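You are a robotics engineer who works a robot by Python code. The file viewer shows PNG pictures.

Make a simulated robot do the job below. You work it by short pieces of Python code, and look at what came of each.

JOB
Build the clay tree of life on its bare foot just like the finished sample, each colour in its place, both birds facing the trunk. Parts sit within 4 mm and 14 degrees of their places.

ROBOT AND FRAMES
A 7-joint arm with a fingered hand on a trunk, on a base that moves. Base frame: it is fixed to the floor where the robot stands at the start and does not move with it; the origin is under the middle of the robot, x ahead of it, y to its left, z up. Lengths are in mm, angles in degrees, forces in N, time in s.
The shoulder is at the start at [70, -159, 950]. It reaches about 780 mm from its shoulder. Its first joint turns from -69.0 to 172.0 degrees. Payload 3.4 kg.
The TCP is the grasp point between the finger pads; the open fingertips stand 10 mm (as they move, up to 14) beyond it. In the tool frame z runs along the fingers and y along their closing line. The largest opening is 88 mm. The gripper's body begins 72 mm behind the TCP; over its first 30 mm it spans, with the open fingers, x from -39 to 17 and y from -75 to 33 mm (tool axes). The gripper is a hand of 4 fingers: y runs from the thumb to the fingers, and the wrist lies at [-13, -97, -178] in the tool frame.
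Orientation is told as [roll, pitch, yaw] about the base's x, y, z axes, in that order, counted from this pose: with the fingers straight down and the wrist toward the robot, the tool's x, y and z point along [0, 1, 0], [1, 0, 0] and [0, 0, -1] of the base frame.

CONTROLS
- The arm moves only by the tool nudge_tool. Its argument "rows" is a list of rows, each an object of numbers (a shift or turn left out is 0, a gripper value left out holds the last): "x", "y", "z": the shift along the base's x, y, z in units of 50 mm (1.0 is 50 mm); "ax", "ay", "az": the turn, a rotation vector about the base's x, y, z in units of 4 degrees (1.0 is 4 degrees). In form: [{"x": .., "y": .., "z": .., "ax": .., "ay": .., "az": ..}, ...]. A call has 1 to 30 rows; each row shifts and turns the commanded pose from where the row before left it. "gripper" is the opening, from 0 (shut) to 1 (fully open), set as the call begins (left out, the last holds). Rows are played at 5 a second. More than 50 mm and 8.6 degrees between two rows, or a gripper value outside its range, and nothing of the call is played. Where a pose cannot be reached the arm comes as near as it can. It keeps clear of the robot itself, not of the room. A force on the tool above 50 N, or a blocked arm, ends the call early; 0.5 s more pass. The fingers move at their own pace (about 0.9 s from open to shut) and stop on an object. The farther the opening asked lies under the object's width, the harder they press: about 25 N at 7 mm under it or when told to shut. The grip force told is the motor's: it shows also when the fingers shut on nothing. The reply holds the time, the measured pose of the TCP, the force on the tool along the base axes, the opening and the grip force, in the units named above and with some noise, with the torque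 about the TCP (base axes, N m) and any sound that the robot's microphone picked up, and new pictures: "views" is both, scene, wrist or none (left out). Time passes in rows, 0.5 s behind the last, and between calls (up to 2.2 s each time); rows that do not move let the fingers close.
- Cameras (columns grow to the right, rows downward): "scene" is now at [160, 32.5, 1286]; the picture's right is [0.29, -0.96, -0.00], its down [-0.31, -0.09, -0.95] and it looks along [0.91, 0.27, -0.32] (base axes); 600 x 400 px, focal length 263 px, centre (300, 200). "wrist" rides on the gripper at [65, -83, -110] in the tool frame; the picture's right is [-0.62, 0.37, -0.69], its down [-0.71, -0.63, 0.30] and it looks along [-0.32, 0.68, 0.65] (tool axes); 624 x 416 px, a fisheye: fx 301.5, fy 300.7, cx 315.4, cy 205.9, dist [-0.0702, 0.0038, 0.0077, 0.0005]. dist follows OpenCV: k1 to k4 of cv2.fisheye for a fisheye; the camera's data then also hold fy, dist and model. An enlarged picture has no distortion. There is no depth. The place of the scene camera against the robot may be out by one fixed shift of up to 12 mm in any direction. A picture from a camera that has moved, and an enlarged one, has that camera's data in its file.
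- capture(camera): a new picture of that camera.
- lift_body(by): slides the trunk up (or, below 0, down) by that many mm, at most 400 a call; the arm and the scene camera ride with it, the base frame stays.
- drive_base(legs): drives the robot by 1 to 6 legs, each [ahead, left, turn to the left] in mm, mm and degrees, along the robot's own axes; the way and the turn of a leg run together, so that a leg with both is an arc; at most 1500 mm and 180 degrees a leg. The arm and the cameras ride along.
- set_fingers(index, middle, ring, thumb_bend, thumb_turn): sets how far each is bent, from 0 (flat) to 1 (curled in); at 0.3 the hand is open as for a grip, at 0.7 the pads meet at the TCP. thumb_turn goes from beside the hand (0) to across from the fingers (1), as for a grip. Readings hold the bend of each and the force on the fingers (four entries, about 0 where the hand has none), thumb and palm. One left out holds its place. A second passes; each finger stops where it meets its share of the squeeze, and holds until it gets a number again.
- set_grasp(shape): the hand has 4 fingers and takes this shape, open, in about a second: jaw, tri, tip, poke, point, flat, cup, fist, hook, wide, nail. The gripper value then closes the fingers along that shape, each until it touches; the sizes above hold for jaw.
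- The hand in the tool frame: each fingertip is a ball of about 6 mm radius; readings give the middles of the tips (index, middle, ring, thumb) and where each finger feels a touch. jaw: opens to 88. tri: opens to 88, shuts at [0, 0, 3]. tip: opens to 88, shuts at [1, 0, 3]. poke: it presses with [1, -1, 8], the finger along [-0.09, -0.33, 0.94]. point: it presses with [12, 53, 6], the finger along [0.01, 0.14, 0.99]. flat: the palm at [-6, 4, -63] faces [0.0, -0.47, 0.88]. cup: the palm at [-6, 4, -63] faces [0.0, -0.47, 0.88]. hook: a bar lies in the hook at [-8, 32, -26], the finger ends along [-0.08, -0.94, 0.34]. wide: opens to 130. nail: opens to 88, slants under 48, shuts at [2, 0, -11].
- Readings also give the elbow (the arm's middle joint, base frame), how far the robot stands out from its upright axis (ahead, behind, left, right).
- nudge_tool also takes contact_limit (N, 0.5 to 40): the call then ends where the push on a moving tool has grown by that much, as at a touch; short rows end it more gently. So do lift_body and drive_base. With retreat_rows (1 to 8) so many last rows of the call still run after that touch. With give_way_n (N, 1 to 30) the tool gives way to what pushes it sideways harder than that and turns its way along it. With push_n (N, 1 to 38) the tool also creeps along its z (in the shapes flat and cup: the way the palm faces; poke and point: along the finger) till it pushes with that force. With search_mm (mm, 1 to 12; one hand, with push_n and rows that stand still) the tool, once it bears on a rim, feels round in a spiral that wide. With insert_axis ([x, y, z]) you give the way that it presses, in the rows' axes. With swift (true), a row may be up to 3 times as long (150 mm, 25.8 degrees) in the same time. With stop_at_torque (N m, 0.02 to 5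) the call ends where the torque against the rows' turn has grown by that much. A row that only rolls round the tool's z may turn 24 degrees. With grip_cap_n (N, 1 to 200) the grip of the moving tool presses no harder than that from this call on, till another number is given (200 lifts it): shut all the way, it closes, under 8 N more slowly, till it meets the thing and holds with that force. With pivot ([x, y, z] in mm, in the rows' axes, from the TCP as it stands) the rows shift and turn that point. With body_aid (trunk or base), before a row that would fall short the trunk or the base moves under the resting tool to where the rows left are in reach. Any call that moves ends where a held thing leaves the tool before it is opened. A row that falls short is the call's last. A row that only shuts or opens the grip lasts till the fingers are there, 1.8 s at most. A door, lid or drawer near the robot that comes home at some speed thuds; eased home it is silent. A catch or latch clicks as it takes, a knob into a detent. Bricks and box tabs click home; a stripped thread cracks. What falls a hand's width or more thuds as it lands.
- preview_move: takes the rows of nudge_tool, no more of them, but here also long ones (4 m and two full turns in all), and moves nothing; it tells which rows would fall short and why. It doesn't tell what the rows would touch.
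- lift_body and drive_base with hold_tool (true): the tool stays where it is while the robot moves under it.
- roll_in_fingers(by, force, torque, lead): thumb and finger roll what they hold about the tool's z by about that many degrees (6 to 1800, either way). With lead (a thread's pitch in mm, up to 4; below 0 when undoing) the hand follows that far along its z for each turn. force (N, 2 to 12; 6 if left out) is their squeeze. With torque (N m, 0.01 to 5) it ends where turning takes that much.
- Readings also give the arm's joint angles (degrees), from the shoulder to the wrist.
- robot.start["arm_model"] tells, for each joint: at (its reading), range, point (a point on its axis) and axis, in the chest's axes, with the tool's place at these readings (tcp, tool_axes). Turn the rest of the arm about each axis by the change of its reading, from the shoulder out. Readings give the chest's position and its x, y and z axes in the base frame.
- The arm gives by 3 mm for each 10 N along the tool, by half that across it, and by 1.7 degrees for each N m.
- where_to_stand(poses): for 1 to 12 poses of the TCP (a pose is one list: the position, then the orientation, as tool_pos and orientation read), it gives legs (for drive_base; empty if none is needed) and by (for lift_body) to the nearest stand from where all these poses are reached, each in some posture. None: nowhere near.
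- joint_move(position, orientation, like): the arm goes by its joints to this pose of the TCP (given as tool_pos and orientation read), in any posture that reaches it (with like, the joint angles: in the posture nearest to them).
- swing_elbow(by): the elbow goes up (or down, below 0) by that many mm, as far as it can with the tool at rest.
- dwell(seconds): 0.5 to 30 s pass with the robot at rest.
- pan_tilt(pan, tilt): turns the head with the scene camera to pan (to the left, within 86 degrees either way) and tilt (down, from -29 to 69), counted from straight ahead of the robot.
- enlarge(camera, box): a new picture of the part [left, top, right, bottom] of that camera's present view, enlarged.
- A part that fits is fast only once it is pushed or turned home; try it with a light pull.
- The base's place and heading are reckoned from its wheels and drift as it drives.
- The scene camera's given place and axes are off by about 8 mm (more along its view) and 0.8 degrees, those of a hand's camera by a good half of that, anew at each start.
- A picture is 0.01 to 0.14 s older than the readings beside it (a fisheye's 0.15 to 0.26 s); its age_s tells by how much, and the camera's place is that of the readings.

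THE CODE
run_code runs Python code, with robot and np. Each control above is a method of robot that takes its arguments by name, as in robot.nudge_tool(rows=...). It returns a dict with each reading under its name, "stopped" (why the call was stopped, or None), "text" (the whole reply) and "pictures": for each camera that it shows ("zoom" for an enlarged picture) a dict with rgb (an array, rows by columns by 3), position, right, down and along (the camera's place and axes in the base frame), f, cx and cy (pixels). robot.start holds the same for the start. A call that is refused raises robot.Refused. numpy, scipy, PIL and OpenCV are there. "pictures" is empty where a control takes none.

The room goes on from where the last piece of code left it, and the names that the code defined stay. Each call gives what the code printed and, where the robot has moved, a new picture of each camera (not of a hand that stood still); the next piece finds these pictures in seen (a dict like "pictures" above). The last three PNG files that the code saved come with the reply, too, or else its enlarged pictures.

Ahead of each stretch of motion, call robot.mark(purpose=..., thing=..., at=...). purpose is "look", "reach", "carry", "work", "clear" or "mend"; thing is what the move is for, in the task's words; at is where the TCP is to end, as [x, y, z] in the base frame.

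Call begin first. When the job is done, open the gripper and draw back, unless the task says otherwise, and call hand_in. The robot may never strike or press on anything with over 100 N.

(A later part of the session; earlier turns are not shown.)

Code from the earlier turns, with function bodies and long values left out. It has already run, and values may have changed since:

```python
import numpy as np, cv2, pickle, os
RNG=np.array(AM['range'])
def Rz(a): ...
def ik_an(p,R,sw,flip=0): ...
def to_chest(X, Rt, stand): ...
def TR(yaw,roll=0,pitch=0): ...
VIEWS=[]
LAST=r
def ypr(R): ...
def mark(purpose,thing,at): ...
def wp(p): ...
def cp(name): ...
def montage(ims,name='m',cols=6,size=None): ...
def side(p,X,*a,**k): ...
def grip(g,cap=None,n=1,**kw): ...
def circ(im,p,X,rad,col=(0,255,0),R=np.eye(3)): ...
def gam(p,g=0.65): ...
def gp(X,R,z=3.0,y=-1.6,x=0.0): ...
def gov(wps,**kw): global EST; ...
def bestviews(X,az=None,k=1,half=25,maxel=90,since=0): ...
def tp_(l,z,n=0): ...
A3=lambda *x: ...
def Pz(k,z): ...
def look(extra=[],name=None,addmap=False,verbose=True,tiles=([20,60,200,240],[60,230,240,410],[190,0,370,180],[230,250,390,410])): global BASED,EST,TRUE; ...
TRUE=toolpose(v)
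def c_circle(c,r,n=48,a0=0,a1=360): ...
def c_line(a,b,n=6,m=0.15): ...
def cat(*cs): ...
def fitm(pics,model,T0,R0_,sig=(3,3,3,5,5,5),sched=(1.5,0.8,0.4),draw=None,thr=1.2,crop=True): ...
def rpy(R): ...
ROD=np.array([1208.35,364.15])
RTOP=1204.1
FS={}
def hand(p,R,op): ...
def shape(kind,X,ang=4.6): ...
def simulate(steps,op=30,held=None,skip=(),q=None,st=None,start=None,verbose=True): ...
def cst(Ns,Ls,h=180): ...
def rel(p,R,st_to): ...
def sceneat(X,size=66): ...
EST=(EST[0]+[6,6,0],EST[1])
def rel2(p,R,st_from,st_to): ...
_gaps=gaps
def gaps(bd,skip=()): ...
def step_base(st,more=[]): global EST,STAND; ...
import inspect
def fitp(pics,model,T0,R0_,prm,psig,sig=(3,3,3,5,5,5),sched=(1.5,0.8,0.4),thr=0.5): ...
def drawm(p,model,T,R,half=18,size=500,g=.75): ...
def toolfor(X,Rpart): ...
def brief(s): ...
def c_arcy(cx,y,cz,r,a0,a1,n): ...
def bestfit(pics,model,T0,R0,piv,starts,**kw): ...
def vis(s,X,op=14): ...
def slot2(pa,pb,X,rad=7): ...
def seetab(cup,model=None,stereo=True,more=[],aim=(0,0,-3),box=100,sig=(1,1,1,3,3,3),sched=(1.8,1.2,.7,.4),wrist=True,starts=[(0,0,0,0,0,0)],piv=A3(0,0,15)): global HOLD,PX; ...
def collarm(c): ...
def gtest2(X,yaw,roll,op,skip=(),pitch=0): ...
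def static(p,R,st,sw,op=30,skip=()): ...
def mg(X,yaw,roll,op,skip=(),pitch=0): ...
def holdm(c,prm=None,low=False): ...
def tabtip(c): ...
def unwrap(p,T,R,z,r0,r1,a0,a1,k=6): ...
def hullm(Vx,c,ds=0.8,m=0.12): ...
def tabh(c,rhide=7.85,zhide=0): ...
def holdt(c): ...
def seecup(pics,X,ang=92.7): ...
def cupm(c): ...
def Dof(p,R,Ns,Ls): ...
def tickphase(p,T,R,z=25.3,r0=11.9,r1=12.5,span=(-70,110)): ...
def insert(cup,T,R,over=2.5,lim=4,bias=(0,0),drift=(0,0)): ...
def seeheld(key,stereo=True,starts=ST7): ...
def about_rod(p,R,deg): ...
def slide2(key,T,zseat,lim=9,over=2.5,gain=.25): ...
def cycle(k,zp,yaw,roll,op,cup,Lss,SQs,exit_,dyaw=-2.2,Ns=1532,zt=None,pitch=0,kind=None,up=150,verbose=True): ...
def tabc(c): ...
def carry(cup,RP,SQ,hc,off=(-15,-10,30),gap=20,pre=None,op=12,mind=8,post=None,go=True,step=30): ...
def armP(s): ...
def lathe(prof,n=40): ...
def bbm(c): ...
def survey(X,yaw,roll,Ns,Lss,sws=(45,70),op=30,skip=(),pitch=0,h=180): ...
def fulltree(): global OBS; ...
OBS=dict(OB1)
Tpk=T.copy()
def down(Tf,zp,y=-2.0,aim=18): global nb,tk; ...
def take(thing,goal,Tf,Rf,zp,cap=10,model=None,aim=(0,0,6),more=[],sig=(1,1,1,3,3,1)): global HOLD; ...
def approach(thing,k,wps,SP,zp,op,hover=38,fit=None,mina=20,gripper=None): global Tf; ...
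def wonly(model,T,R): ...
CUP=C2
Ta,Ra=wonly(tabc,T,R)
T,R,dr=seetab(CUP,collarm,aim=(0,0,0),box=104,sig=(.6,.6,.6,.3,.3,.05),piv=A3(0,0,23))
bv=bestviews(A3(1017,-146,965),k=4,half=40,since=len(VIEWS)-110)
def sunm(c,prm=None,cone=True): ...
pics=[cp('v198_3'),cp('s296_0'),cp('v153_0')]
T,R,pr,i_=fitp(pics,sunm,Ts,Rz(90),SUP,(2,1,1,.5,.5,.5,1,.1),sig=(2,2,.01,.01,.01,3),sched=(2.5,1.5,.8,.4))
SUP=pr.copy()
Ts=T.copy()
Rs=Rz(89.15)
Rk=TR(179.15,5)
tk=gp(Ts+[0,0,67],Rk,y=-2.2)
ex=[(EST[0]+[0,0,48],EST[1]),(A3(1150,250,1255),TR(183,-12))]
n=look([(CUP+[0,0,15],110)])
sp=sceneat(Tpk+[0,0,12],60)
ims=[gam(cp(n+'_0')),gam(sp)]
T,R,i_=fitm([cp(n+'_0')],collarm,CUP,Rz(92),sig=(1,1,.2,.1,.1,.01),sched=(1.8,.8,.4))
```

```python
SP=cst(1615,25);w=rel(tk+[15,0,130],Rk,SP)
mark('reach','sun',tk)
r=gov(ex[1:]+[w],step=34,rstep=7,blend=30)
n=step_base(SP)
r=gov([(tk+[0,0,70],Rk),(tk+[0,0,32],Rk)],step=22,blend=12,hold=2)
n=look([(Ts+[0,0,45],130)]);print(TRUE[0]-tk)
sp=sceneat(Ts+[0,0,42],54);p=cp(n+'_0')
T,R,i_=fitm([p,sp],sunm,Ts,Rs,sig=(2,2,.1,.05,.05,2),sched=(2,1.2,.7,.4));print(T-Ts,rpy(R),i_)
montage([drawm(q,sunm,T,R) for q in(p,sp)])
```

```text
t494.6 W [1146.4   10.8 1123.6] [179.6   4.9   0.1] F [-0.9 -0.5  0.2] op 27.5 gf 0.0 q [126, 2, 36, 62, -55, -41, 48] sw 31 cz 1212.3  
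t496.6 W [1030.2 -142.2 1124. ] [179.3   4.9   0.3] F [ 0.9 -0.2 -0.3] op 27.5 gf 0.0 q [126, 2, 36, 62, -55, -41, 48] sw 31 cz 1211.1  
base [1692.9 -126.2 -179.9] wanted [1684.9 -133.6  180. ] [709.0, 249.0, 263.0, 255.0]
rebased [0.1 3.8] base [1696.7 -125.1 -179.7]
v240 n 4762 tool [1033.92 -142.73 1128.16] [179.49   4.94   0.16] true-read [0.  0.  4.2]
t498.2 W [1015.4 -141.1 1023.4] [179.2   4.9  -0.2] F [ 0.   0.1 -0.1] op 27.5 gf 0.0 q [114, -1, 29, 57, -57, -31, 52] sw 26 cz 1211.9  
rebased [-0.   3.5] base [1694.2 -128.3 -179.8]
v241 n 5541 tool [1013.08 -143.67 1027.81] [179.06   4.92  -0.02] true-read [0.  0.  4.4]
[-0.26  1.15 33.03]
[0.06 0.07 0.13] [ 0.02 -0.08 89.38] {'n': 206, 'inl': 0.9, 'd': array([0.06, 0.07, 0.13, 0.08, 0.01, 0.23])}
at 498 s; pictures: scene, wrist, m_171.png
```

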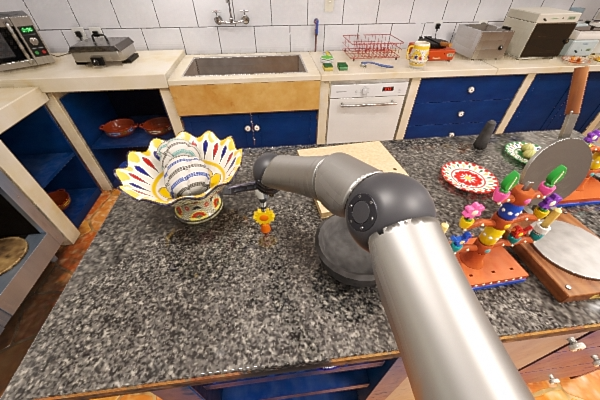

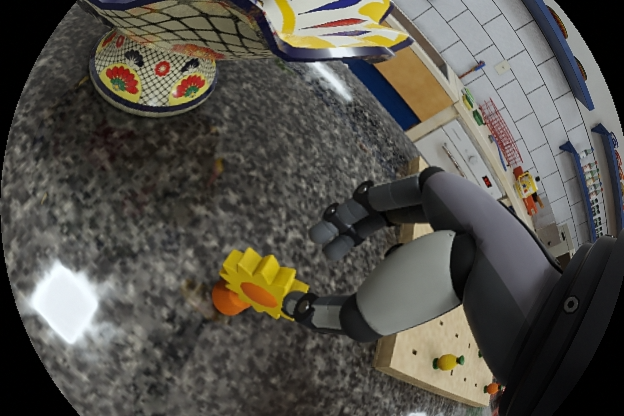

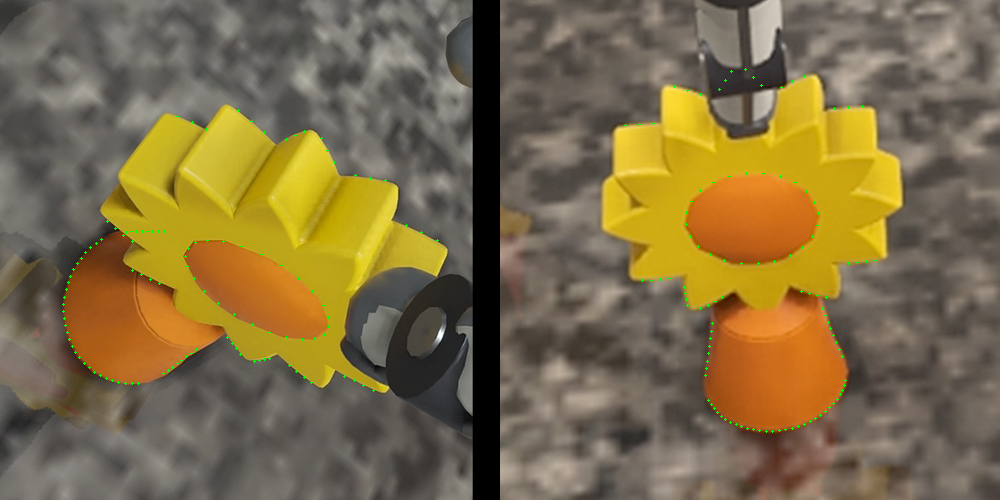

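```python
Ts=T.copy();Rs=Rz(rpy(R)[2]);tk=gp(Ts+[0,0,67],Rk,y=-1.2)
r=gov([(tk+[0,0,22],Rk),(tk,Rk)],step=9,blend=0,contact_limit=3,hold=2)
n=look([(Ts+[0,0,45],130)]);print(TRUE[0]-tk,r['stopped'],LAST['finger forces']);p=cp(n+'_0')
T,R,i_=fitm([p],sunm,Ts,Rs,sig=(1,1,.1,.05,.05,1),sched=(1.5,.7,.4));print(T-Ts,rpy(R),i_,TRUE[1].T@(T+[0,0,67]-TRUE[0]))
montage([drawm(p,sunm,T,R)])
```

```text
t500.2 W [1013.4 -147.3  989. ] [179.1   4.9  -0.2] F [-0.   0.3 -0.3] op 27.5 gf 0.0 q [111, -3, 27, 57, -58, -28, 54] sw 24 cz 1211.9  
v243 n 4230 tool [1014.46 -145.35  994.49] [179.05   4.9   -0.03] true-read [1.1 2.  5.5]
[ 0.07 -0.58 -0.42] None [0.0, 0.0, 0.0, 0.0, 0.0, 0.0]
[ 0.05 -0.06  0.  ] [ 0.06 -0.1  89.14] {'n': 86, 'inl': 0.84, 'd': array([ 0.05, -0.06,  0.  ,  0.1 ,  0.06, -0.24])} [-0.48 -1.17  2.54]
at 500 s; pictures: scene, wrist, m_172.png
```

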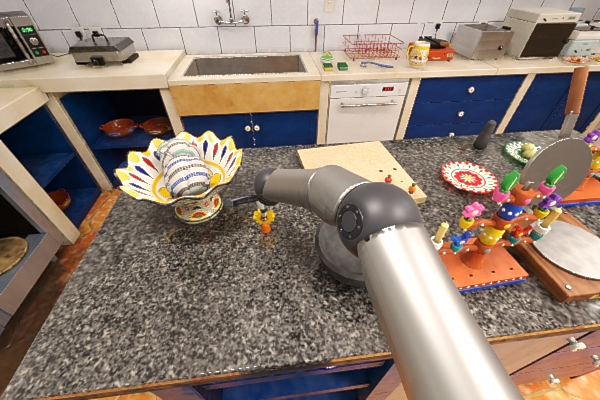

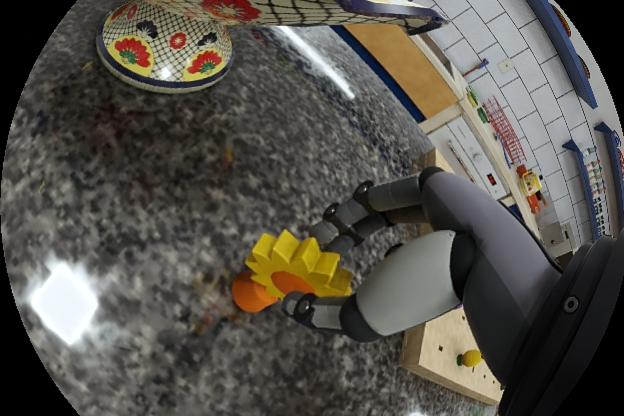

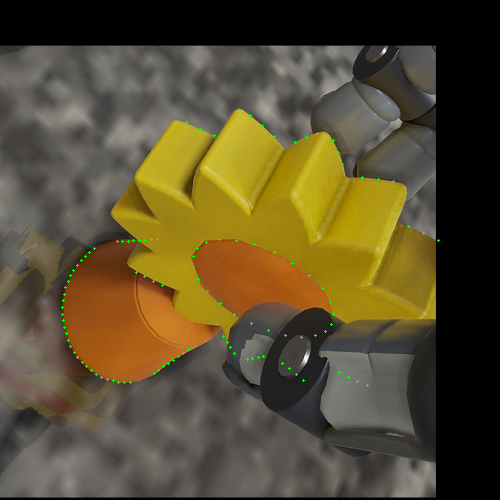

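```python
HOLD=(TRUE[1].T@(T-TRUE[0]),TRUE[1].T@R)
r=grip(0,12,n=2)
mark('carry','sun',np.r_[ROD,1255])
p0=EST[0].copy()
r=gov([(p0+[0,0,16],None),(p0+[4,8,130],None)],step=18,blend=0,hold=3)
SS=[(0,dy,0,a_,b_,0) for dy in(0,1.5,-1.5) for a_,b_ in[(0,0),(2,0),(-2,0),(4,0),(-4,0),(0,2),(0,-2)]]
def seesun(starts=SS):
    global HOLD,PX
    T=EST[0]+EST[1]@HOLD[0];n=look([(T+[0,0,45],130)],verbose=False);PX=[cp(n+'_0'),sceneat(T+[0,0,36],66)];T0=TRUE[0]+TRUE[1]@HOLD[0]
    T,R,i_=bestfit(PX,sunm,T0,TRUE[1]@HOLD[1],A3(0,0,67),starts,sig=(2,2,2,3,3,3),sched=(2,1.2,.7,.4),thr=.8);HOLD=(TRUE[1].T@(T-TRUE[0]),TRUE[1].T@R)
    print(n,'base-rodtop',(T-np.r_[ROD,RTOP]).round(2),'rpy',rpy(R),'moved',(T-T0).round(2),i_['n'],i_['inl'],LAST['finger forces']);return T,R,[drawm(q,sunm,T,R) for q in PX]
T,R,dr=seesun();montage(dr)
OBS.pop('sun',None)
hcs=[(HOLD[0]+HOLD[1]@A3(0,0,14),HOLD[0]+HOLD[1]@A3(0,0,20),15)]+[(HOLD[0]+HOLD[1]@A3(-x_,0,z_),HOLD[0]+HOLD[1]@A3(x_,0,z_),8) for x_,z_ in[(10,34),(20,42),(22,54),(20,68)]]
t,Rt=toolfor(np.r_[ROD,RTOP+20],Rz(92.4));SQ=cst(1700,195);w=rel(t+[-35,0,30],Rt,SQ)
pre=[(np.r_[EST[0][:2]*.6+w[0][:2]*.4,1270],EST[1])]
s2=simulate(pre+[w,('base',SQ),(t,Rt)],op=14,held=hcs,verbose=False);print(w[0].round(),ypr(Rt),brief(s2),vis(s2,np.r_[ROD,RTOP+20],20))
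```

```text
t501.9 W [1013.4 -147.   988.9] [179.1   4.9  -0.1] F [ 0.  -0.1  0.2] op 8.5 gf 12.0 q [111, -3, 27, 57, -58, -28, 54] sw 24 cz 1211.9  
   tips [[6.0, 9.9, 2.2], [-8.5, 9.3, 2.7], [-21.3, -6.2, -51.7], [-0.1, -11.6, 3.4]] ff [5.7, 6.1, 0.0, 0.0, 11.9, 0.1] tq [0.02, -0.01, -0.03]
t504.4 W [1017.7 -137.9 1119.1] [179.1   4.9  -0.1] F [ 0.2  0.1 -0.8] op 7.4 gf 12.3 q [124, 1, 36, 57, -53, -42, 44] sw 31 cz 1209.4  
v244 base-rodtop [-188.22 -502.08 -149.88] rpy [-1.12  1.11 86.9 ] moved [ 0.73 -1.37  0.69] 202 0.9 [5.5, 6.4, 0.0, 0.0, 12.0, 0.0]
[1096.  197. 1323.] [-175.48    3.76   -1.16] mm (18, 1) D 552 head 293 arm [] [(18, 'rod', 'held0')] sw 69 q [152, 48, 37, 66, -53, -67, 1] [(45, 'thumb1'), (57, 'index1')]
at 504 s; pictures: scene, wrist, m_173.png
```

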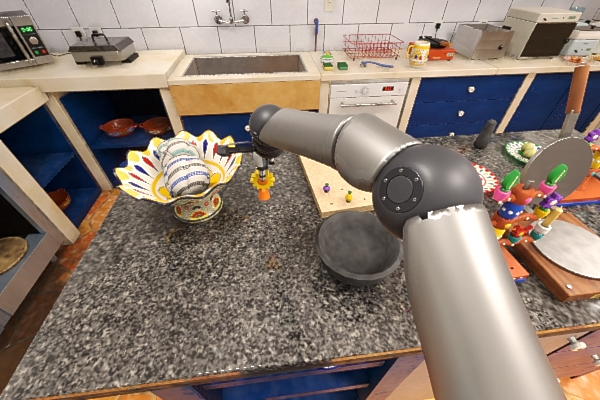

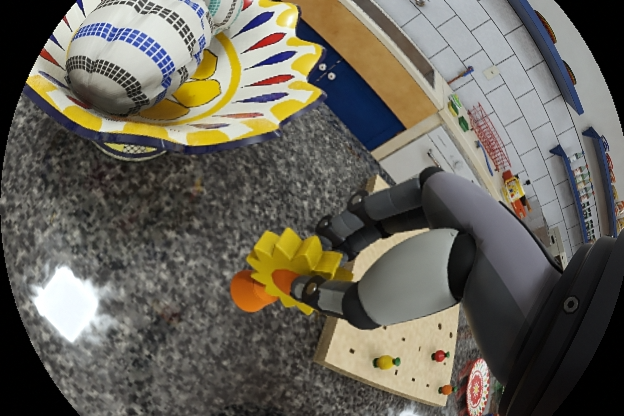

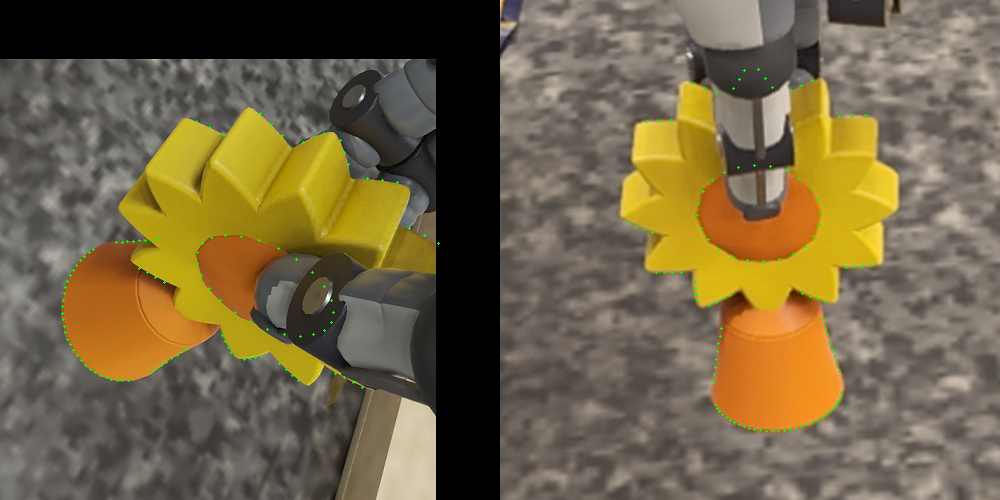

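```python
r=gov(pre+[w],step=30,blend=40)
n=step_base(SQ)
r=gov([(t+[-4,0,20],Rt),(t,Rt)],step=14,blend=10,hold=3)
T,R,dr=seesun();im=gam(PX[1]);circ(im,PX[1],np.r_[ROD,RTOP],3);montage(dr+[im])
```

```text
t507.9 W [1096.4  195.7 1320.1] [-175.4    3.9   -1.1] F [ 0.1  0.4 -0.8] op 6.3 gf 11.9 q [142, 39, 41, 46, -47, -72, -6] sw 65 cz 1211.1  
t509.8 W [1174.3  365.4 1320.8] [-175.3    3.9   -1. ] F [-0.2  0.6 -0.8] op 6.8 gf 12.0 q [142, 38, 41, 46, -47, -72, -7] sw 65 cz 1211.4  
base [1766.7   30.9 -180.8] wanted [1769.9   36.4  180. ] [636.0, 255.0, 261.0, 414.0]
rebased [0.2 8. ] base [1763.3   25.7 -180.6]
v246 n 5585 tool [1169.99  358.58 1321.71] [-175.2     3.7    -0.87] true-read [-0.  -0.   0.9]
t511.7 W [1206.4  360.5 1290.4] [-175.1    3.9   -1. ] F [-0.  -0.1 -0.6] op 6.9 gf 11.8 q [153, 49, 35, 67, -53, -66, 0] sw 69 cz 1211.5  
rebased [-0.   3.6] base [1764.7   28.8 -180.6]
v247 base-rodtop [ 0.51 -0.01 19.35] rpy [-0.66  0.65 93.57] moved [ 0.07  0.09 -0.53] 196 0.8 [5.8, 6.6, 0.1, 0.0, 12.4, 0.0]
at 512 s; pictures: scene, wrist, m_174.png
```

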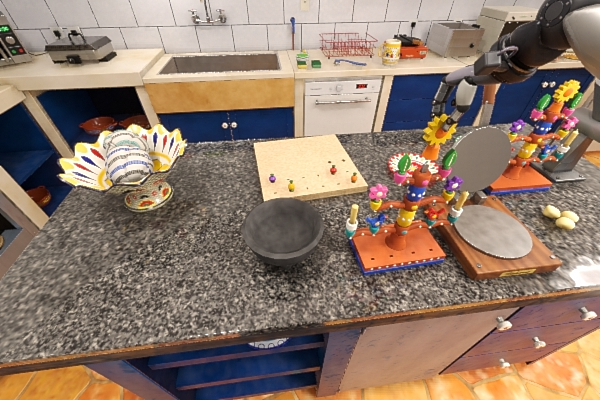

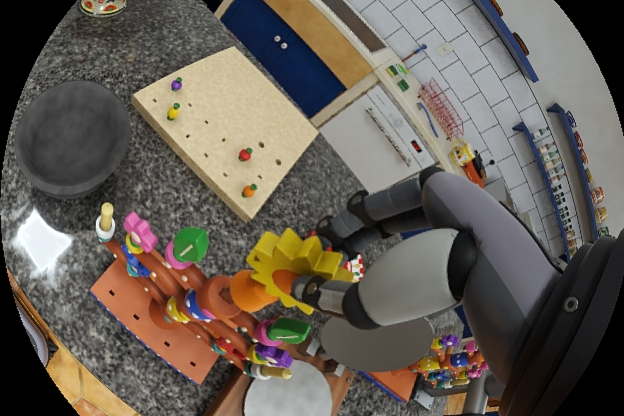

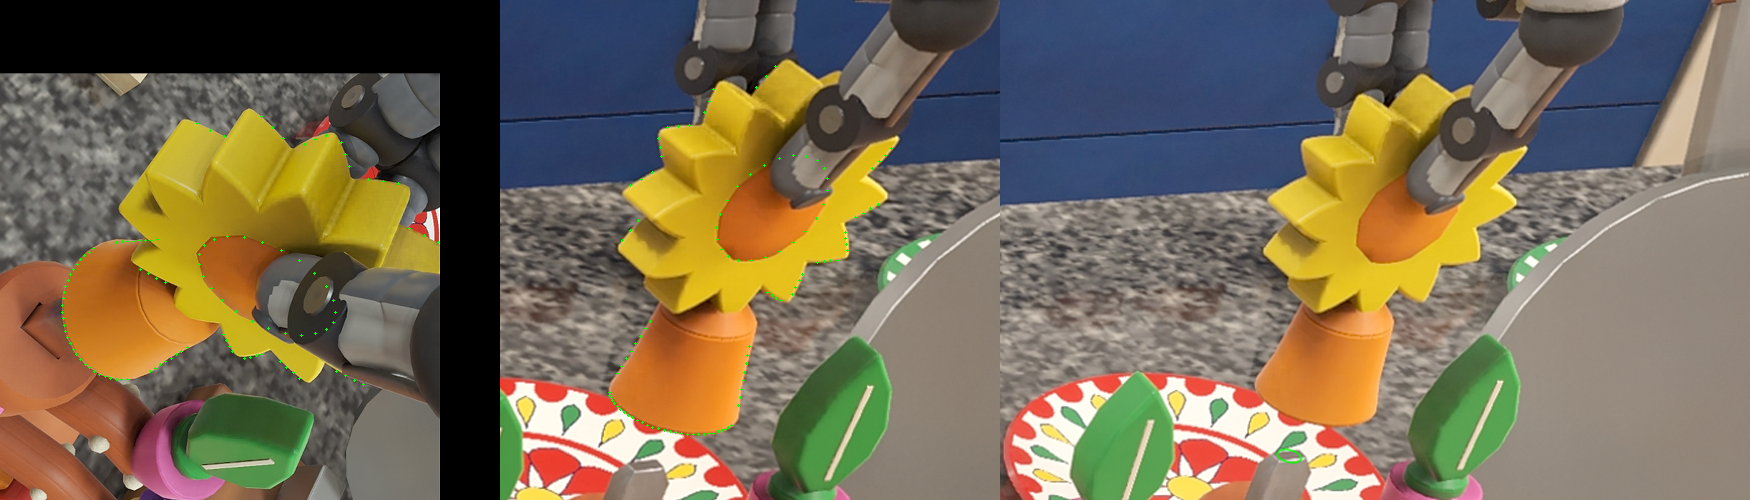

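```python
t,Rt=toolfor(np.r_[ROD,RTOP+3],Rz(92.6))
r=gov([(t,Rt)],step=8,rstep=2,hold=3)
T,R,dr=seesun(SS[:7]);montage(dr)
```

```text
t513.0 W [1207.7  361.9 1273.8] [-176.3    3.1   -1.8] F [-0.  -0.4 -0.7] op 6.9 gf 11.9 q [155, 50, 33, 73, -55, -62, 3] sw 69 cz 1211.5  
v249 base-rodtop [-0.86  1.04  3.33] rpy [ 0.23 -0.11 92.42] moved [ 0.15 -0.12  0.17] 203 0.85 [5.8, 6.5, 0.0, 0.0, 12.5, 0.0]
at 513 s; pictures: scene, wrist, m_175.png
```

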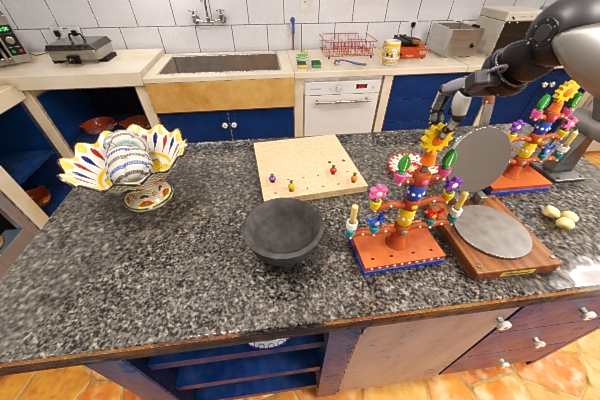

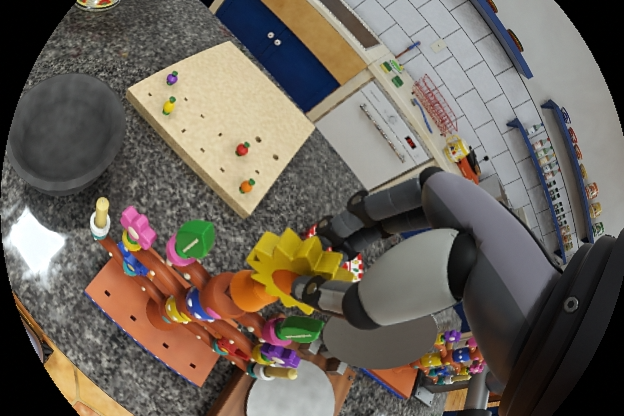

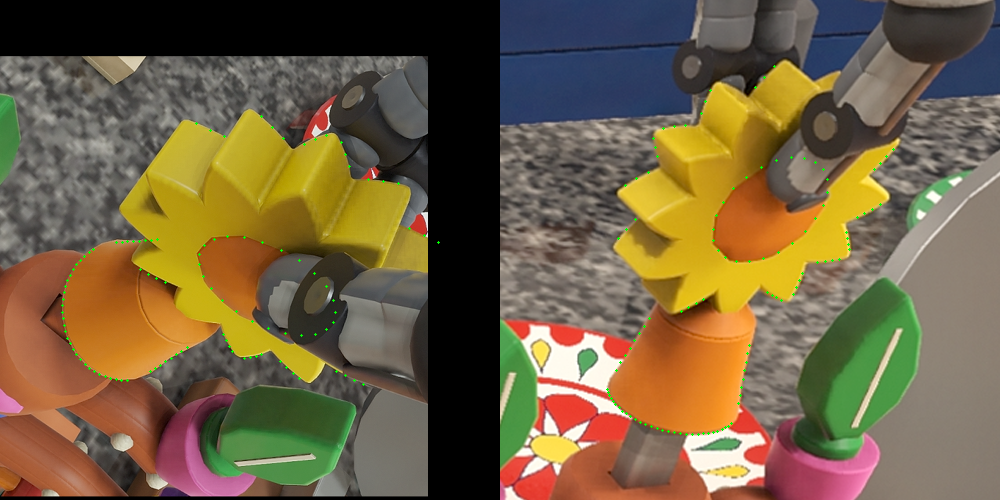

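```python
p0=EST[0]+[0.8,-1.0,0]
r=gov([(p0+[0,0,-2],None),(p0+[0,0,-24],None)],step=3,blend=0,ease=False,contact_limit=3,hold=3)
T,R,dr=seesun(SS[:7]);print(r['stopped'],r.get('mean force'),T[2]);montage(dr+[gam(PX[1])])
```

```text
t515.4 W [1208.7  361.7 1250.7] [-176.2    3.2   -1.9] F [-0.4 -0.2  0.2] op 6.9 gf 12.1 q [156, 53, 31, 77, -57, -59, 5] sw 69 cz 1211.5  
v251 base-rodtop [ -0.04   0.29 -19.52] rpy [ 0.76 -0.08 92.55] moved [-0.72  0.02 -0.06] 199 0.81 [6.1, 7.0, 0.1, 0.0, 12.4, 0.0]
None [-0.38, -0.34, 0.2] 1184.5758322446957
at 515 s; pictures: scene, wrist, m_176.png
```

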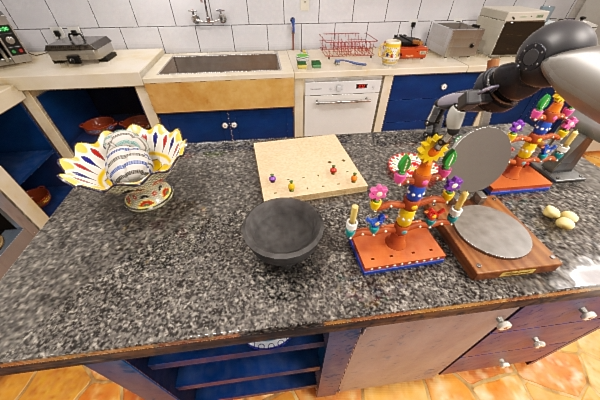

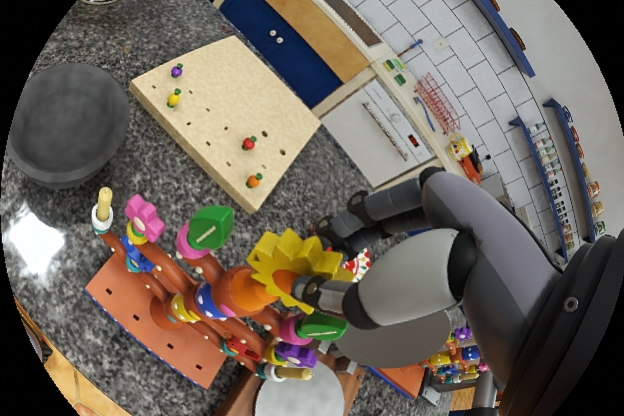

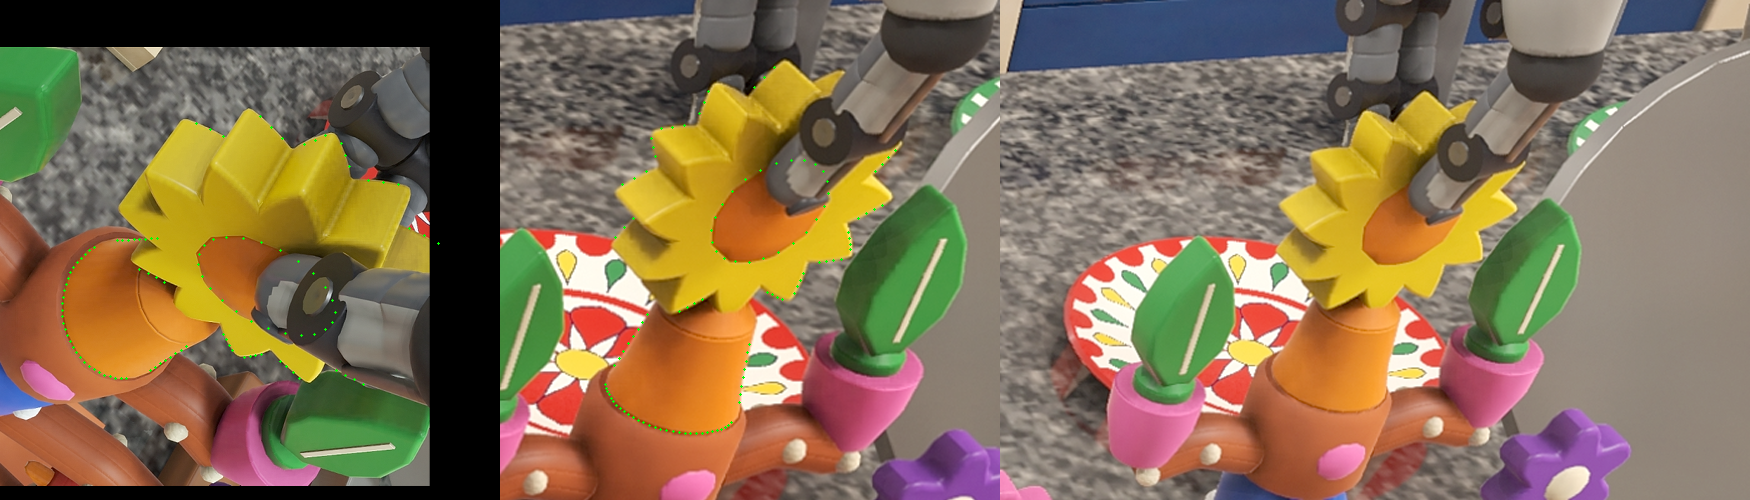

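```python
OBS['sunT']=[(tp_(-x_,1184.6+z_),tp_(x_,1184.6+z_),8) for x_,z_ in[(10,34),(20,42),(22,54),(20,68),(8,76)]]+[(tp_(0,1196),tp_(0,1204),14)]
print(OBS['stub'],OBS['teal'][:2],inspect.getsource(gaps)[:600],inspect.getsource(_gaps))
bv=bestviews(tp_(0,975),k=2,half=30,maxel=40,since=len(VIEWS)-100);print(bv)
ims=[side(cp(nm),tp_(0,985),half=(45,40),res=.18) for nm,_ in bv]
for k_ in('orange','redfruit','yfruit','pfruit'):
    bv=bestviews(Pz(k_,968),k=1,half=20,maxel=38,since=len(VIEWS)-170);print(k_,bv);ims.append(side(cp(bv[0][0]),Pz(k_,970),half=(20,26),res=.117))
montage(ims,cols=3)
```

```text
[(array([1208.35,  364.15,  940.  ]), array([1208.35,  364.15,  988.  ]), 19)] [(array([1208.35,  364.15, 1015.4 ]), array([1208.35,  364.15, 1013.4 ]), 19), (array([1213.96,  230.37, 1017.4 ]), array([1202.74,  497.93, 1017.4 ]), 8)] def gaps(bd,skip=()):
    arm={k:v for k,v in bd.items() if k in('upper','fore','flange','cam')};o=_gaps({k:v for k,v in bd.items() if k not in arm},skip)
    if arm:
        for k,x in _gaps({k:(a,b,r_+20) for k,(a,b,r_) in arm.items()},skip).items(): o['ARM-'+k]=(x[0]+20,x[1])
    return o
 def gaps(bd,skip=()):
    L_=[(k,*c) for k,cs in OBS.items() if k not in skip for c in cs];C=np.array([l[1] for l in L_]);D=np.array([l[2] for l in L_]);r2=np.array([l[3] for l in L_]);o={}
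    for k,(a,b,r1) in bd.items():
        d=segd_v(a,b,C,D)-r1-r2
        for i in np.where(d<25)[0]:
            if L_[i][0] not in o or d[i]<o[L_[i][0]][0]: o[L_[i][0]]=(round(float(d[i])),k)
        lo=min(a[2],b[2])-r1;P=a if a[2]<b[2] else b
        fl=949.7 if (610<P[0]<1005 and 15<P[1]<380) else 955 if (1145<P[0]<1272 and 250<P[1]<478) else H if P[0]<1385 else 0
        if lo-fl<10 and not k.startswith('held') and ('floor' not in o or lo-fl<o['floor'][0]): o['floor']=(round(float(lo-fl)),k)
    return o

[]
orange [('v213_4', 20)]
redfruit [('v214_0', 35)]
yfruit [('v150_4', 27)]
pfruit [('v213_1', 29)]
at 515 s; pictures: m_177.png
```

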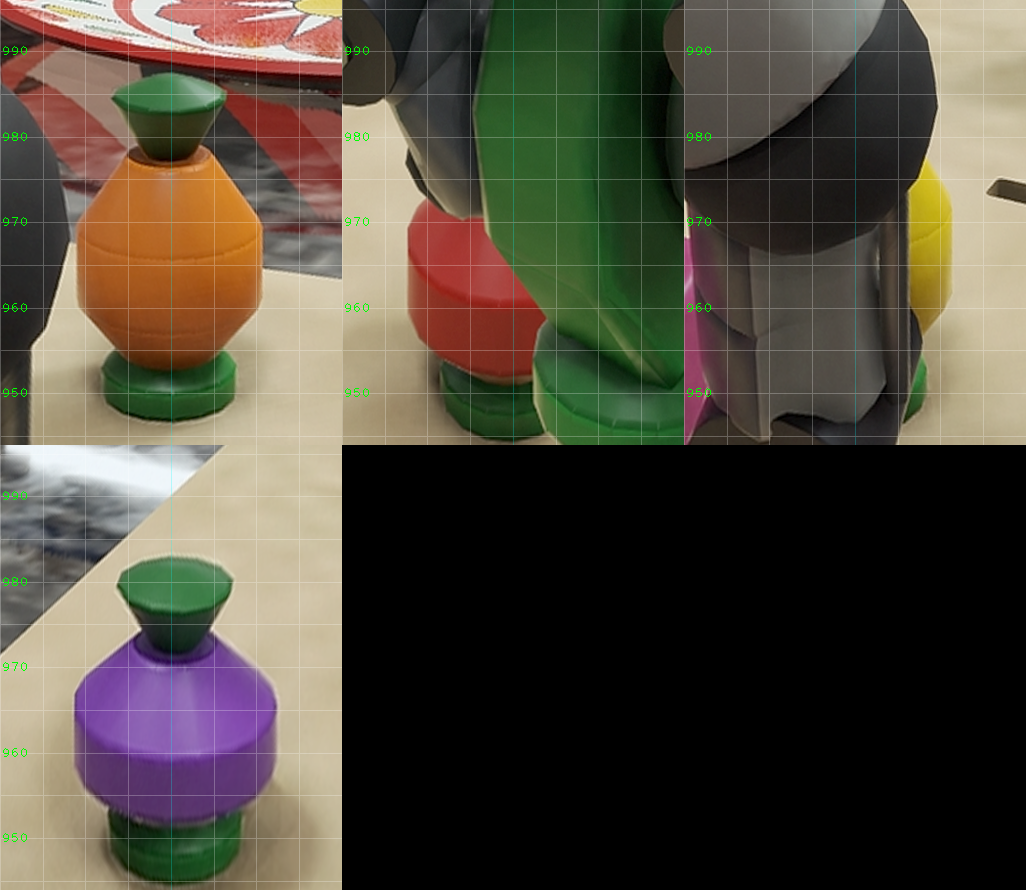

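```python
bv=bestviews(tp_(0,975),k=3,half=28,maxel=55,since=len(VIEWS)-200);print(bv)
montage([side(cp(nm),tp_(0,980),half=(45,35),res=.18) for nm,_ in bv])
OB2=dict(OBS)
def mg2(X,yaw,roll,op,skip=(),pitch=0):
    R=TR(yaw,roll,pitch);g=gaps(hand(gp(X,R),R,op),skip=tuple(skip));return min([x[0] for k,x in g.items() if k!='floor' and not k.startswith('ARM')]+[30]),min([x[0] for k,x in g.items() if k.startswith('ARM')]+[60])
yaws=list(range(95,171,12));print('         ',' '.join('%6d'%y for y in yaws))
ZP={'orange':15.8,'purple':13,'yellow':17,'red':13}
order=['orange','purple','yellow','red']
for k_ in order:
    for roll in (20,27,34): print('%-6s %2d'%(k_,roll),' '.join('%3d/%2d'%mg2(FS[k_]+[0,0,ZP[k_]],y,roll,30) for y in yaws))
    OBS['F'+k_]=shape('fruit',FS[k_])
OBS=dict(OB2)
```

```text
[('v85_0', 44), ('v83_4', 36), ('v81_4', 39)]
              95    107    119    131    143    155    167
orange 20  30/-28  22/-10  16/ 8  10/25   4/42  -1/60  -4/60
orange 27  30/-12  30/ 5  19/22  13/39   7/60   2/60  -2/60
orange 34  30/ 4  30/21  22/38  16/60  10/60   5/60   0/60
purple 20   3/-18  -1/ 0  -3/19   1/37   1/60  -1/60  -3/60
purple 27   3/-1  -1/17  -5/34  -2/60  -1/60  -5/60  -1/60
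purple 34   3/16  -1/33  -6/60  -6/60  -3/60  -9/60  -5/60
yellow 20   7/-8   4/ 5  -1/23  -5/38  -9/60 -11/60 -14/44
yellow 27   8/ 4   4/19   1/34  -4/60  -8/60 -11/60 -15/60
yellow 34   8/18   5/32   2/60  -2/60  -7/60 -10/60 -16/60
red    20   2/ 2  -1/16  -3/30   1/44   1/60  -1/60  -3/60
red    27   3/12  -1/26  -5/40  -2/60  -1/60  -5/60  -1/60
red    34   3/25  -1/39  -6/60  -6/60  -4/60 -10/60  -5/60
at 515 s; pictures: m_178.png
```

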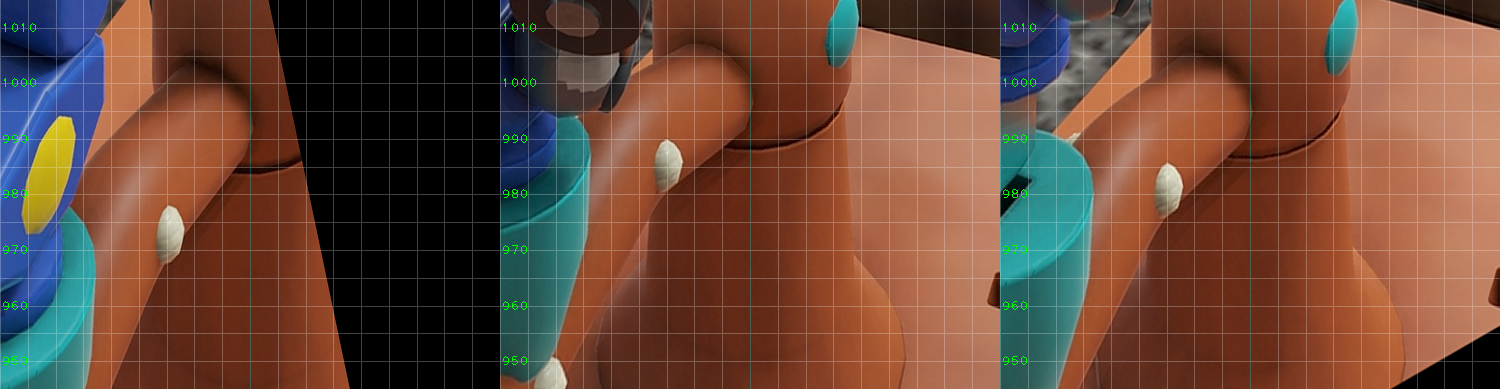

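```python
OBS['stub']=[(np.r_[ROD,940],np.r_[ROD,990],18.5),(np.r_[ROD,943],np.r_[ROD,944],29.5)];OB2=dict(OBS)
yaws=list(range(83,150,8));print('         ',' '.join('%6d'%y for y in yaws))
for k_ in order[::-1]:
    for roll in (25,32,39): print('%-6s %2d'%(k_,roll),' '.join('%3d/%2d'%mg2(FS[k_]+[0,0,ZP[k_]],y,roll,29) for y in yaws))
    OBS['F'+k_]=shape('fruit',FS[k_])
OBS=dict(OB2)
print('picks')
for k_,z_,sk in[('redfruit',962.7,()),('yfruit',966.7,()),('pfruit',962.7,('yfruit',)),('orange',965.5,('redfruit',))]:
    for roll in(25,32): print('%-6s %2d'%(k_[:6],roll),' '.join('%3d/%2d'%mg2(Pz(k_,z_),y+2,roll,32,(k_,)+sk) for y in yaws))
```

```text
83     91     99    107    115    123    131    139    147
red    25  30/-4  30/ 4  30/13  30/23  22/32  18/42  13/60  10/60   6/60
red    32  30/ 7  30/16  30/26  30/35  30/44  21/60  17/60  13/60   9/60
red    39  30/21  30/31  30/40  30/60  30/60  24/60  20/60  16/60  12/60
yellow 25   5/-13   6/-4   7/ 6   5/16   2/26  -1/35  -4/45  -7/60  -8/60
yellow 32   4/-1   6/ 9   8/19   5/28   4/38   1/60  -2/60  -5/60  -8/60
yellow 39   4/14   6/24   8/33   6/43   4/60   2/60  -1/60  -4/60  -7/60
purple 25   8/-23  10/-12  13/ 0  15/12  18/24  17/35  13/60  10/60   6/60
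purple 32   8/-7  10/ 5  13/17  16/28  18/39  21/60  17/60  13/60   9/60
purple 39   8/10  10/22  13/33  16/44  18/60  21/60  20/60  16/60  12/60
orange 25   4/-33   5/-22   8/-11  10/ 1  13/12  15/24  12/35   8/60   5/60
orange 32   4/-17   6/-6   8/ 5  11/17  13/28  15/39  15/60  11/60   8/60
orange 39   3/-1   6/10   9/22  11/33  13/44  15/60  17/60  14/60  11/60
picks
redfru 25  24/60  30/60  24/60  23/60  23/60  24/60  30/60  30/60  30/60
redfru 32  21/60  23/60  19/60  16/60  14/60  14/60  17/60  21/42  24/37
yfruit 25  30/60  30/45  30/39  30/36  30/36  30/36  30/38  30/41  30/60
yfruit 32  30/37  30/30  30/25  30/23  30/23  30/25  30/27  30/31  30/37
pfruit 25  30/60  30/60  30/60  30/60  30/60  30/60  30/60  30/60  30/60
pfruit 32  30/60  30/60  30/60  30/60  30/60  30/60  30/60  30/60  30/60
orange 25  30/60  30/60  30/60  30/60  30/60  30/60  30/60  30/60  30/60
orange 32  30/60  30/60  30/60  30/60  30/60  30/60  30/60  30/60  30/60
at 515 s; pictures: none, as the robot has not moved
```

```python
KF={'red':'redfruit','yellow':'yfruit','purple':'pfruit','orange':'orange'}
def fcycle(col,yaw,roll,SPs,SQs,exit_,pre=None,start={},front=(1305,160,1075),verbose=True):
    k=KF[col];Rk=TR(yaw+2.2,roll);tk=gp(Pz(k,949.7+ZP[col]),Rk,y=-2.5);Rp=TR(yaw,roll);tpl=gp(FS[col]+[0,0,ZP[col]],Rp,y=-2.5);out=[]
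    for Ns,Ls in SPs:
        SP=cst(Ns,Ls);pp=tk+[10,0,130] if pre is None else np.array(pre,float)
        w=rel(pp,Rk,SP) if not start else rel2(pp,Rk,start['st'][:3],SP)
        s=simulate(exit_+[w,('base',SP),(tk+[0,0,70],Rk),(tk,Rk)],op=32,skip=(k,'sunT') if not start else (k,),verbose=False,**start)
        if verbose: print(col,yaw,roll,'SP',Ns,Ls,w[0].round(),brief(s))
        if s['mm'][0]<0: continue
        for Nq,Lq in SQs:
            SQ=cst(Nq,Lq);w2=rel2(front,Rp,SP,SQ)
            s2=simulate([(tk+[0,0,70],Rk),(np.r_[w2[0][:2]*.5+tk[:2]*.5,1090],Rk),w2,('base',SQ),(tpl+[25,-10,70],Rp),(tpl+[0,0,34],Rp),(tpl,Rp)],op=30,q=s['q'],st=s['st'],start=s['start'],skip=(k,),verbose=False)
            if verbose: print('      SQ',Nq,Lq,w2[0].round(),brief(s2),vis(s2,FS[col]+[0,0,4],18)[0])
            out.append(s2)
    return out
ex=[(EST[0]+[0,0,36],EST[1]),(A3(1130,290,1290),TR(165,10))]
o=fcycle('red',115,26,[(1532,60),(1532,120)],[(1740,120),(1780,120),(1780,200)],ex)
```

```text
red 115 26 SP 1532 60 [1063.  408. 1095.] mm (16, 1) D 557 head 327 arm [(-6, 'leafL', 'fore')] [(3, 'floor', 'middle1'), (21, 'orange', 'palm-24')] sw 17 q [100, 23, 12, 40, -57, -24, 90]
      SQ 1740 120 [1097.  100. 1075.] mm (-9, 2) D 555 head 143 arm [(33, 'holder2', 'cam')] [(2, 'floor', 'middle1'), (12, 'teal', 'index2')] sw -48 q [114, -21, -43, 104, -42, 24, 130] (-33, 'fore')
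      SQ 1780 120 [1057.  100. 1075.] mm (0, 2) D 555 head 158 arm [(33, 'holder2', 'cam')] [(2, 'floor', 'middle1'), (12, 'teal', 'index2')] sw -43 q [114, -15, -39, 94, -51, 16, 137] (-30, 'fore')
      SQ 1780 200 [1057.   20. 1075.] mm (-5, 2) D 555 head 143 arm [(33, 'holder2', 'cam')] [(2, 'floor', 'middle1'), (12, 'teal', 'index2')] sw -45 q [116, -28, -36, 98, -53, 12, 149] (-33, 'fore')
red 115 26 SP 1532 120 [1062.  348. 1095.] mm (16, 1) D 542 head 327 arm [(-15, 'leafL', 'flange')] [(3, 'floor', 'middle1'), (21, 'orange', 'palm-24')] sw 8 q [106, 15, 4, 50, -61, -22, 107]
      SQ 1740 120 [1097.  160. 1075.] mm (-10, 2) D 540 head 144 arm [(33, 'holder2', 'cam')] [(2, 'floor', 'middle1'), (12, 'teal', 'index2')] sw -49 q [113, -21, -44, 104, -42, 25, 132] (-34, 'fore')
      SQ 1780 120 [1057.  160. 1075.] mm (0, 2) D 540 head 158 arm [(33, 'holder2', 'cam')] [(2, 'floor', 'middle1'), (12, 'teal', 'index2')] sw -44 q [113, -16, -40, 94, -52, 17, 139] (-30, 'fore')
      SQ 1780 200 [1057.   80. 1075.] mm (-6, 2) D 540 head 144 arm [(33, 'holder2', 'cam')] [(2, 'floor', 'middle1'), (12, 'teal', 'index2')] sw -46 q [116, -29, -37, 98, -54, 12, 150] (-34, 'fore')
at 515 s; pictures: none, as the robot has not moved
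```

```python
def survey2(X,yaw,roll,sts,sws=(20,45,70),op=30,skip=()):
    R=TR(yaw,roll);p=gp(X,R)
    for Ns,Ls,h in sts:
        o=[]
        for sw in sws:
            st=list(cst(Ns,Ls,h))+[LAST['chest position'][2]+4];pc=to_chest(p,R,st)
            try: sol=ik_an(*pc,sw)[0]
            except Exception: continue
            best=None
            for so in sol:
                q=so[3];m=np.minimum(q-RNG[:,0],RNG[:,1]-q);m[3]=RNG[3,1]-q[3]
                if q[3]<0 or q[1]<-25 or abs(q[4]+60)>100: continue
                if best is None or m.min()>best[0]: best=(m.min(),q)
            if best: o.append('sw%d m%d %s'%(sw,best[0],best[1].round().astype(int).tolist()))
        print(Ns,Ls,h,'D',Dof(p,R,Ns,Ls),' | '.join(o))
print(RNG.T)
survey2(FS['red']+[0,0,13],115,26,[(1760,-40,180),(1760,40,180),(1760,120,180),(1830,40,180),(1830,120,180)])
survey2(FS['yellow']+[0,0,17],99,33,[(1760,-40,180),(1760,40,180),(1760,120,180),(1830,40,180)])
```

```text
[[ -66.  -23. -147.    2. -164. -115. -172.]
 [ 170.  147.  147.  144.  164.  115.  172.]]
1760 -40 180 D 485 sw20 m40 [127, 43, -5, 76, -109, -11, 131] | sw45 m45 [124, 59, 16, 76, -113, -25, 114] | sw70 m42 [102, 72, 56, 76, -122, -39, 101]
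1760 40 180 D 444 sw20 m14 [130, 36, -4, 90, -128, -21, 157] | sw45 m37 [128, 54, 16, 90, -126, -35, 135] | sw70 m32 [106, 69, 52, 90, -132, -48, 118]
1760 120 180 D 414 sw20 m5 [131, 29, 1, 99, -128, -30, 166] | sw45 m25 [126, 48, 20, 99, -129, -44, 147] | sw70 m28 [106, 63, 53, 99, -136, -58, 131]
1830 40 180 D 506 sw20 m47 [117, 33, 6, 68, -94, -19, 124] | sw45 m54 [111, 46, 30, 68, -109, -33, 118] | sw70 m41 [94, 56, 64, 68, -123, -45, 108]
1830 120 180 D 480 sw20 m28 [120, 26, 8, 78, -105, -26, 143] | sw45 m38 [113, 41, 31, 78, -117, -40, 133] | sw70 m35 [96, 52, 63, 78, -129, -53, 122]
1760 -40 180 D 500 sw20 m22 [123, 45, -3, 70, -114, -17, 149] | sw45 m38 [119, 60, 20, 70, -120, -30, 133] | sw70 m34 [96, 71, 61, 70, -129, -41, 119]
1760 40 180 D 457 sw20 m2 [128, 38, -4, 86, -127, -27, 169] | sw45 m21 [125, 56, 17, 86, -130, -40, 151] | sw70 m26 [103, 70, 55, 86, -137, -52, 135]
1760 120 180 D 424 sw20 m-6 [129, 31, 1, 96, -127, -36, 178] | sw45 m10 [125, 50, 20, 96, -131, -50, 161] | sw70 m24 [104, 65, 54, 96, -140, -63, 146]
1830 40 180 D 518 sw20 m29 [113, 34, 7, 63, -99, -25, 143] | sw45 m36 [108, 47, 32, 63, -115, -37, 135] | sw70 m35 [92, 56, 66, 63, -129, -48, 125]
at 515 s; pictures: none, as the robot has not moved
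```

```python
ex=[(EST[0]+[0,0,36],EST[1]),(A3(1130,300,1290),TR(160,14))]
o=fcycle('red',115,26,[(1532,60),(1532,90)],[(1800,0),(1800,60),(1840,60)],ex,pre=(900,160,1180),front=(1305,160,1075))
```

```text
red 115 26 SP 1532 60 [1066.  295. 1180.] mm (16, 1) D 557 head 308 arm [(43, 'leafL', 'flange')] [(3, 'floor', 'middle1'), (21, 'orange', 'palm-24')] sw 17 q [100, 24, 13, 40, -58, -24, 90]
      SQ 1800 0 [1037.  220. 1075.] mm (16, 2) D 555 head 221 arm [(33, 'holder2', 'cam')] [(-3, 'holder2', 'palm-24'), (2, 'floor', 'middle1')] sw 0 q [119, 26, -14, 71, -82, -4, 125] (-4, 'thumb1')
      SQ 1800 60 [1037.  160. 1075.] mm (9, 2) D 555 head 192 arm [(33, 'holder2', 'cam')] [(2, 'floor', 'middle1'), (12, 'teal', 'index2')] sw -32 q [114, 0, -35, 81, -66, 11, 139] (-34, 'upper')
      SQ 1840 60 [ 997.  160. 1075.] mm (21, 2) D 555 head 234 arm [(33, 'holder2', 'cam')] [(2, 'floor', 'middle1'), (12, 'teal', 'index2')] sw 1 q [115, 20, -8, 67, -71, -11, 119] (-3, 'thumb2')
red 115 26 SP 1532 90 [1065.  265. 1180.] mm (16, 1) D 549 head 297 arm [] [(3, 'floor', 'middle1'), (21, 'orange', 'palm-24')] sw 13 q [104, 19, 8, 46, -61, -23, 100]
      SQ 1800 0 [1037.  250. 1075.] mm (16, 2) D 547 head 221 arm [(20, 'pinkfl', 'flange')] [(-10, 'holder2', 'ring3'), (-2, 'pinkfl', 'palm-24')] sw 0 q [119, 26, -14, 71, -82, -4, 125] (-4, 'thumb1')
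      SQ 1800 60 [1037.  190. 1075.] mm (9, 2) D 547 head 192 arm [(33, 'holder2', 'cam')] [(2, 'floor', 'middle1'), (5, 'holder2', 'palm-24')] sw -32 q [114, 0, -35, 81, -66, 11, 139] (-34, 'upper')
      SQ 1840 60 [ 997.  190. 1075.] mm (21, 2) D 547 head 234 arm [(33, 'holder2', 'cam')] [(2, 'floor', 'middle1'), (7, 'holder2', 'palm-24')] sw 1 q [116, 20, -8, 67, -72, -11, 120] (-3, 'thumb2')
at 515 s; pictures: none, as the robot has not moved
```

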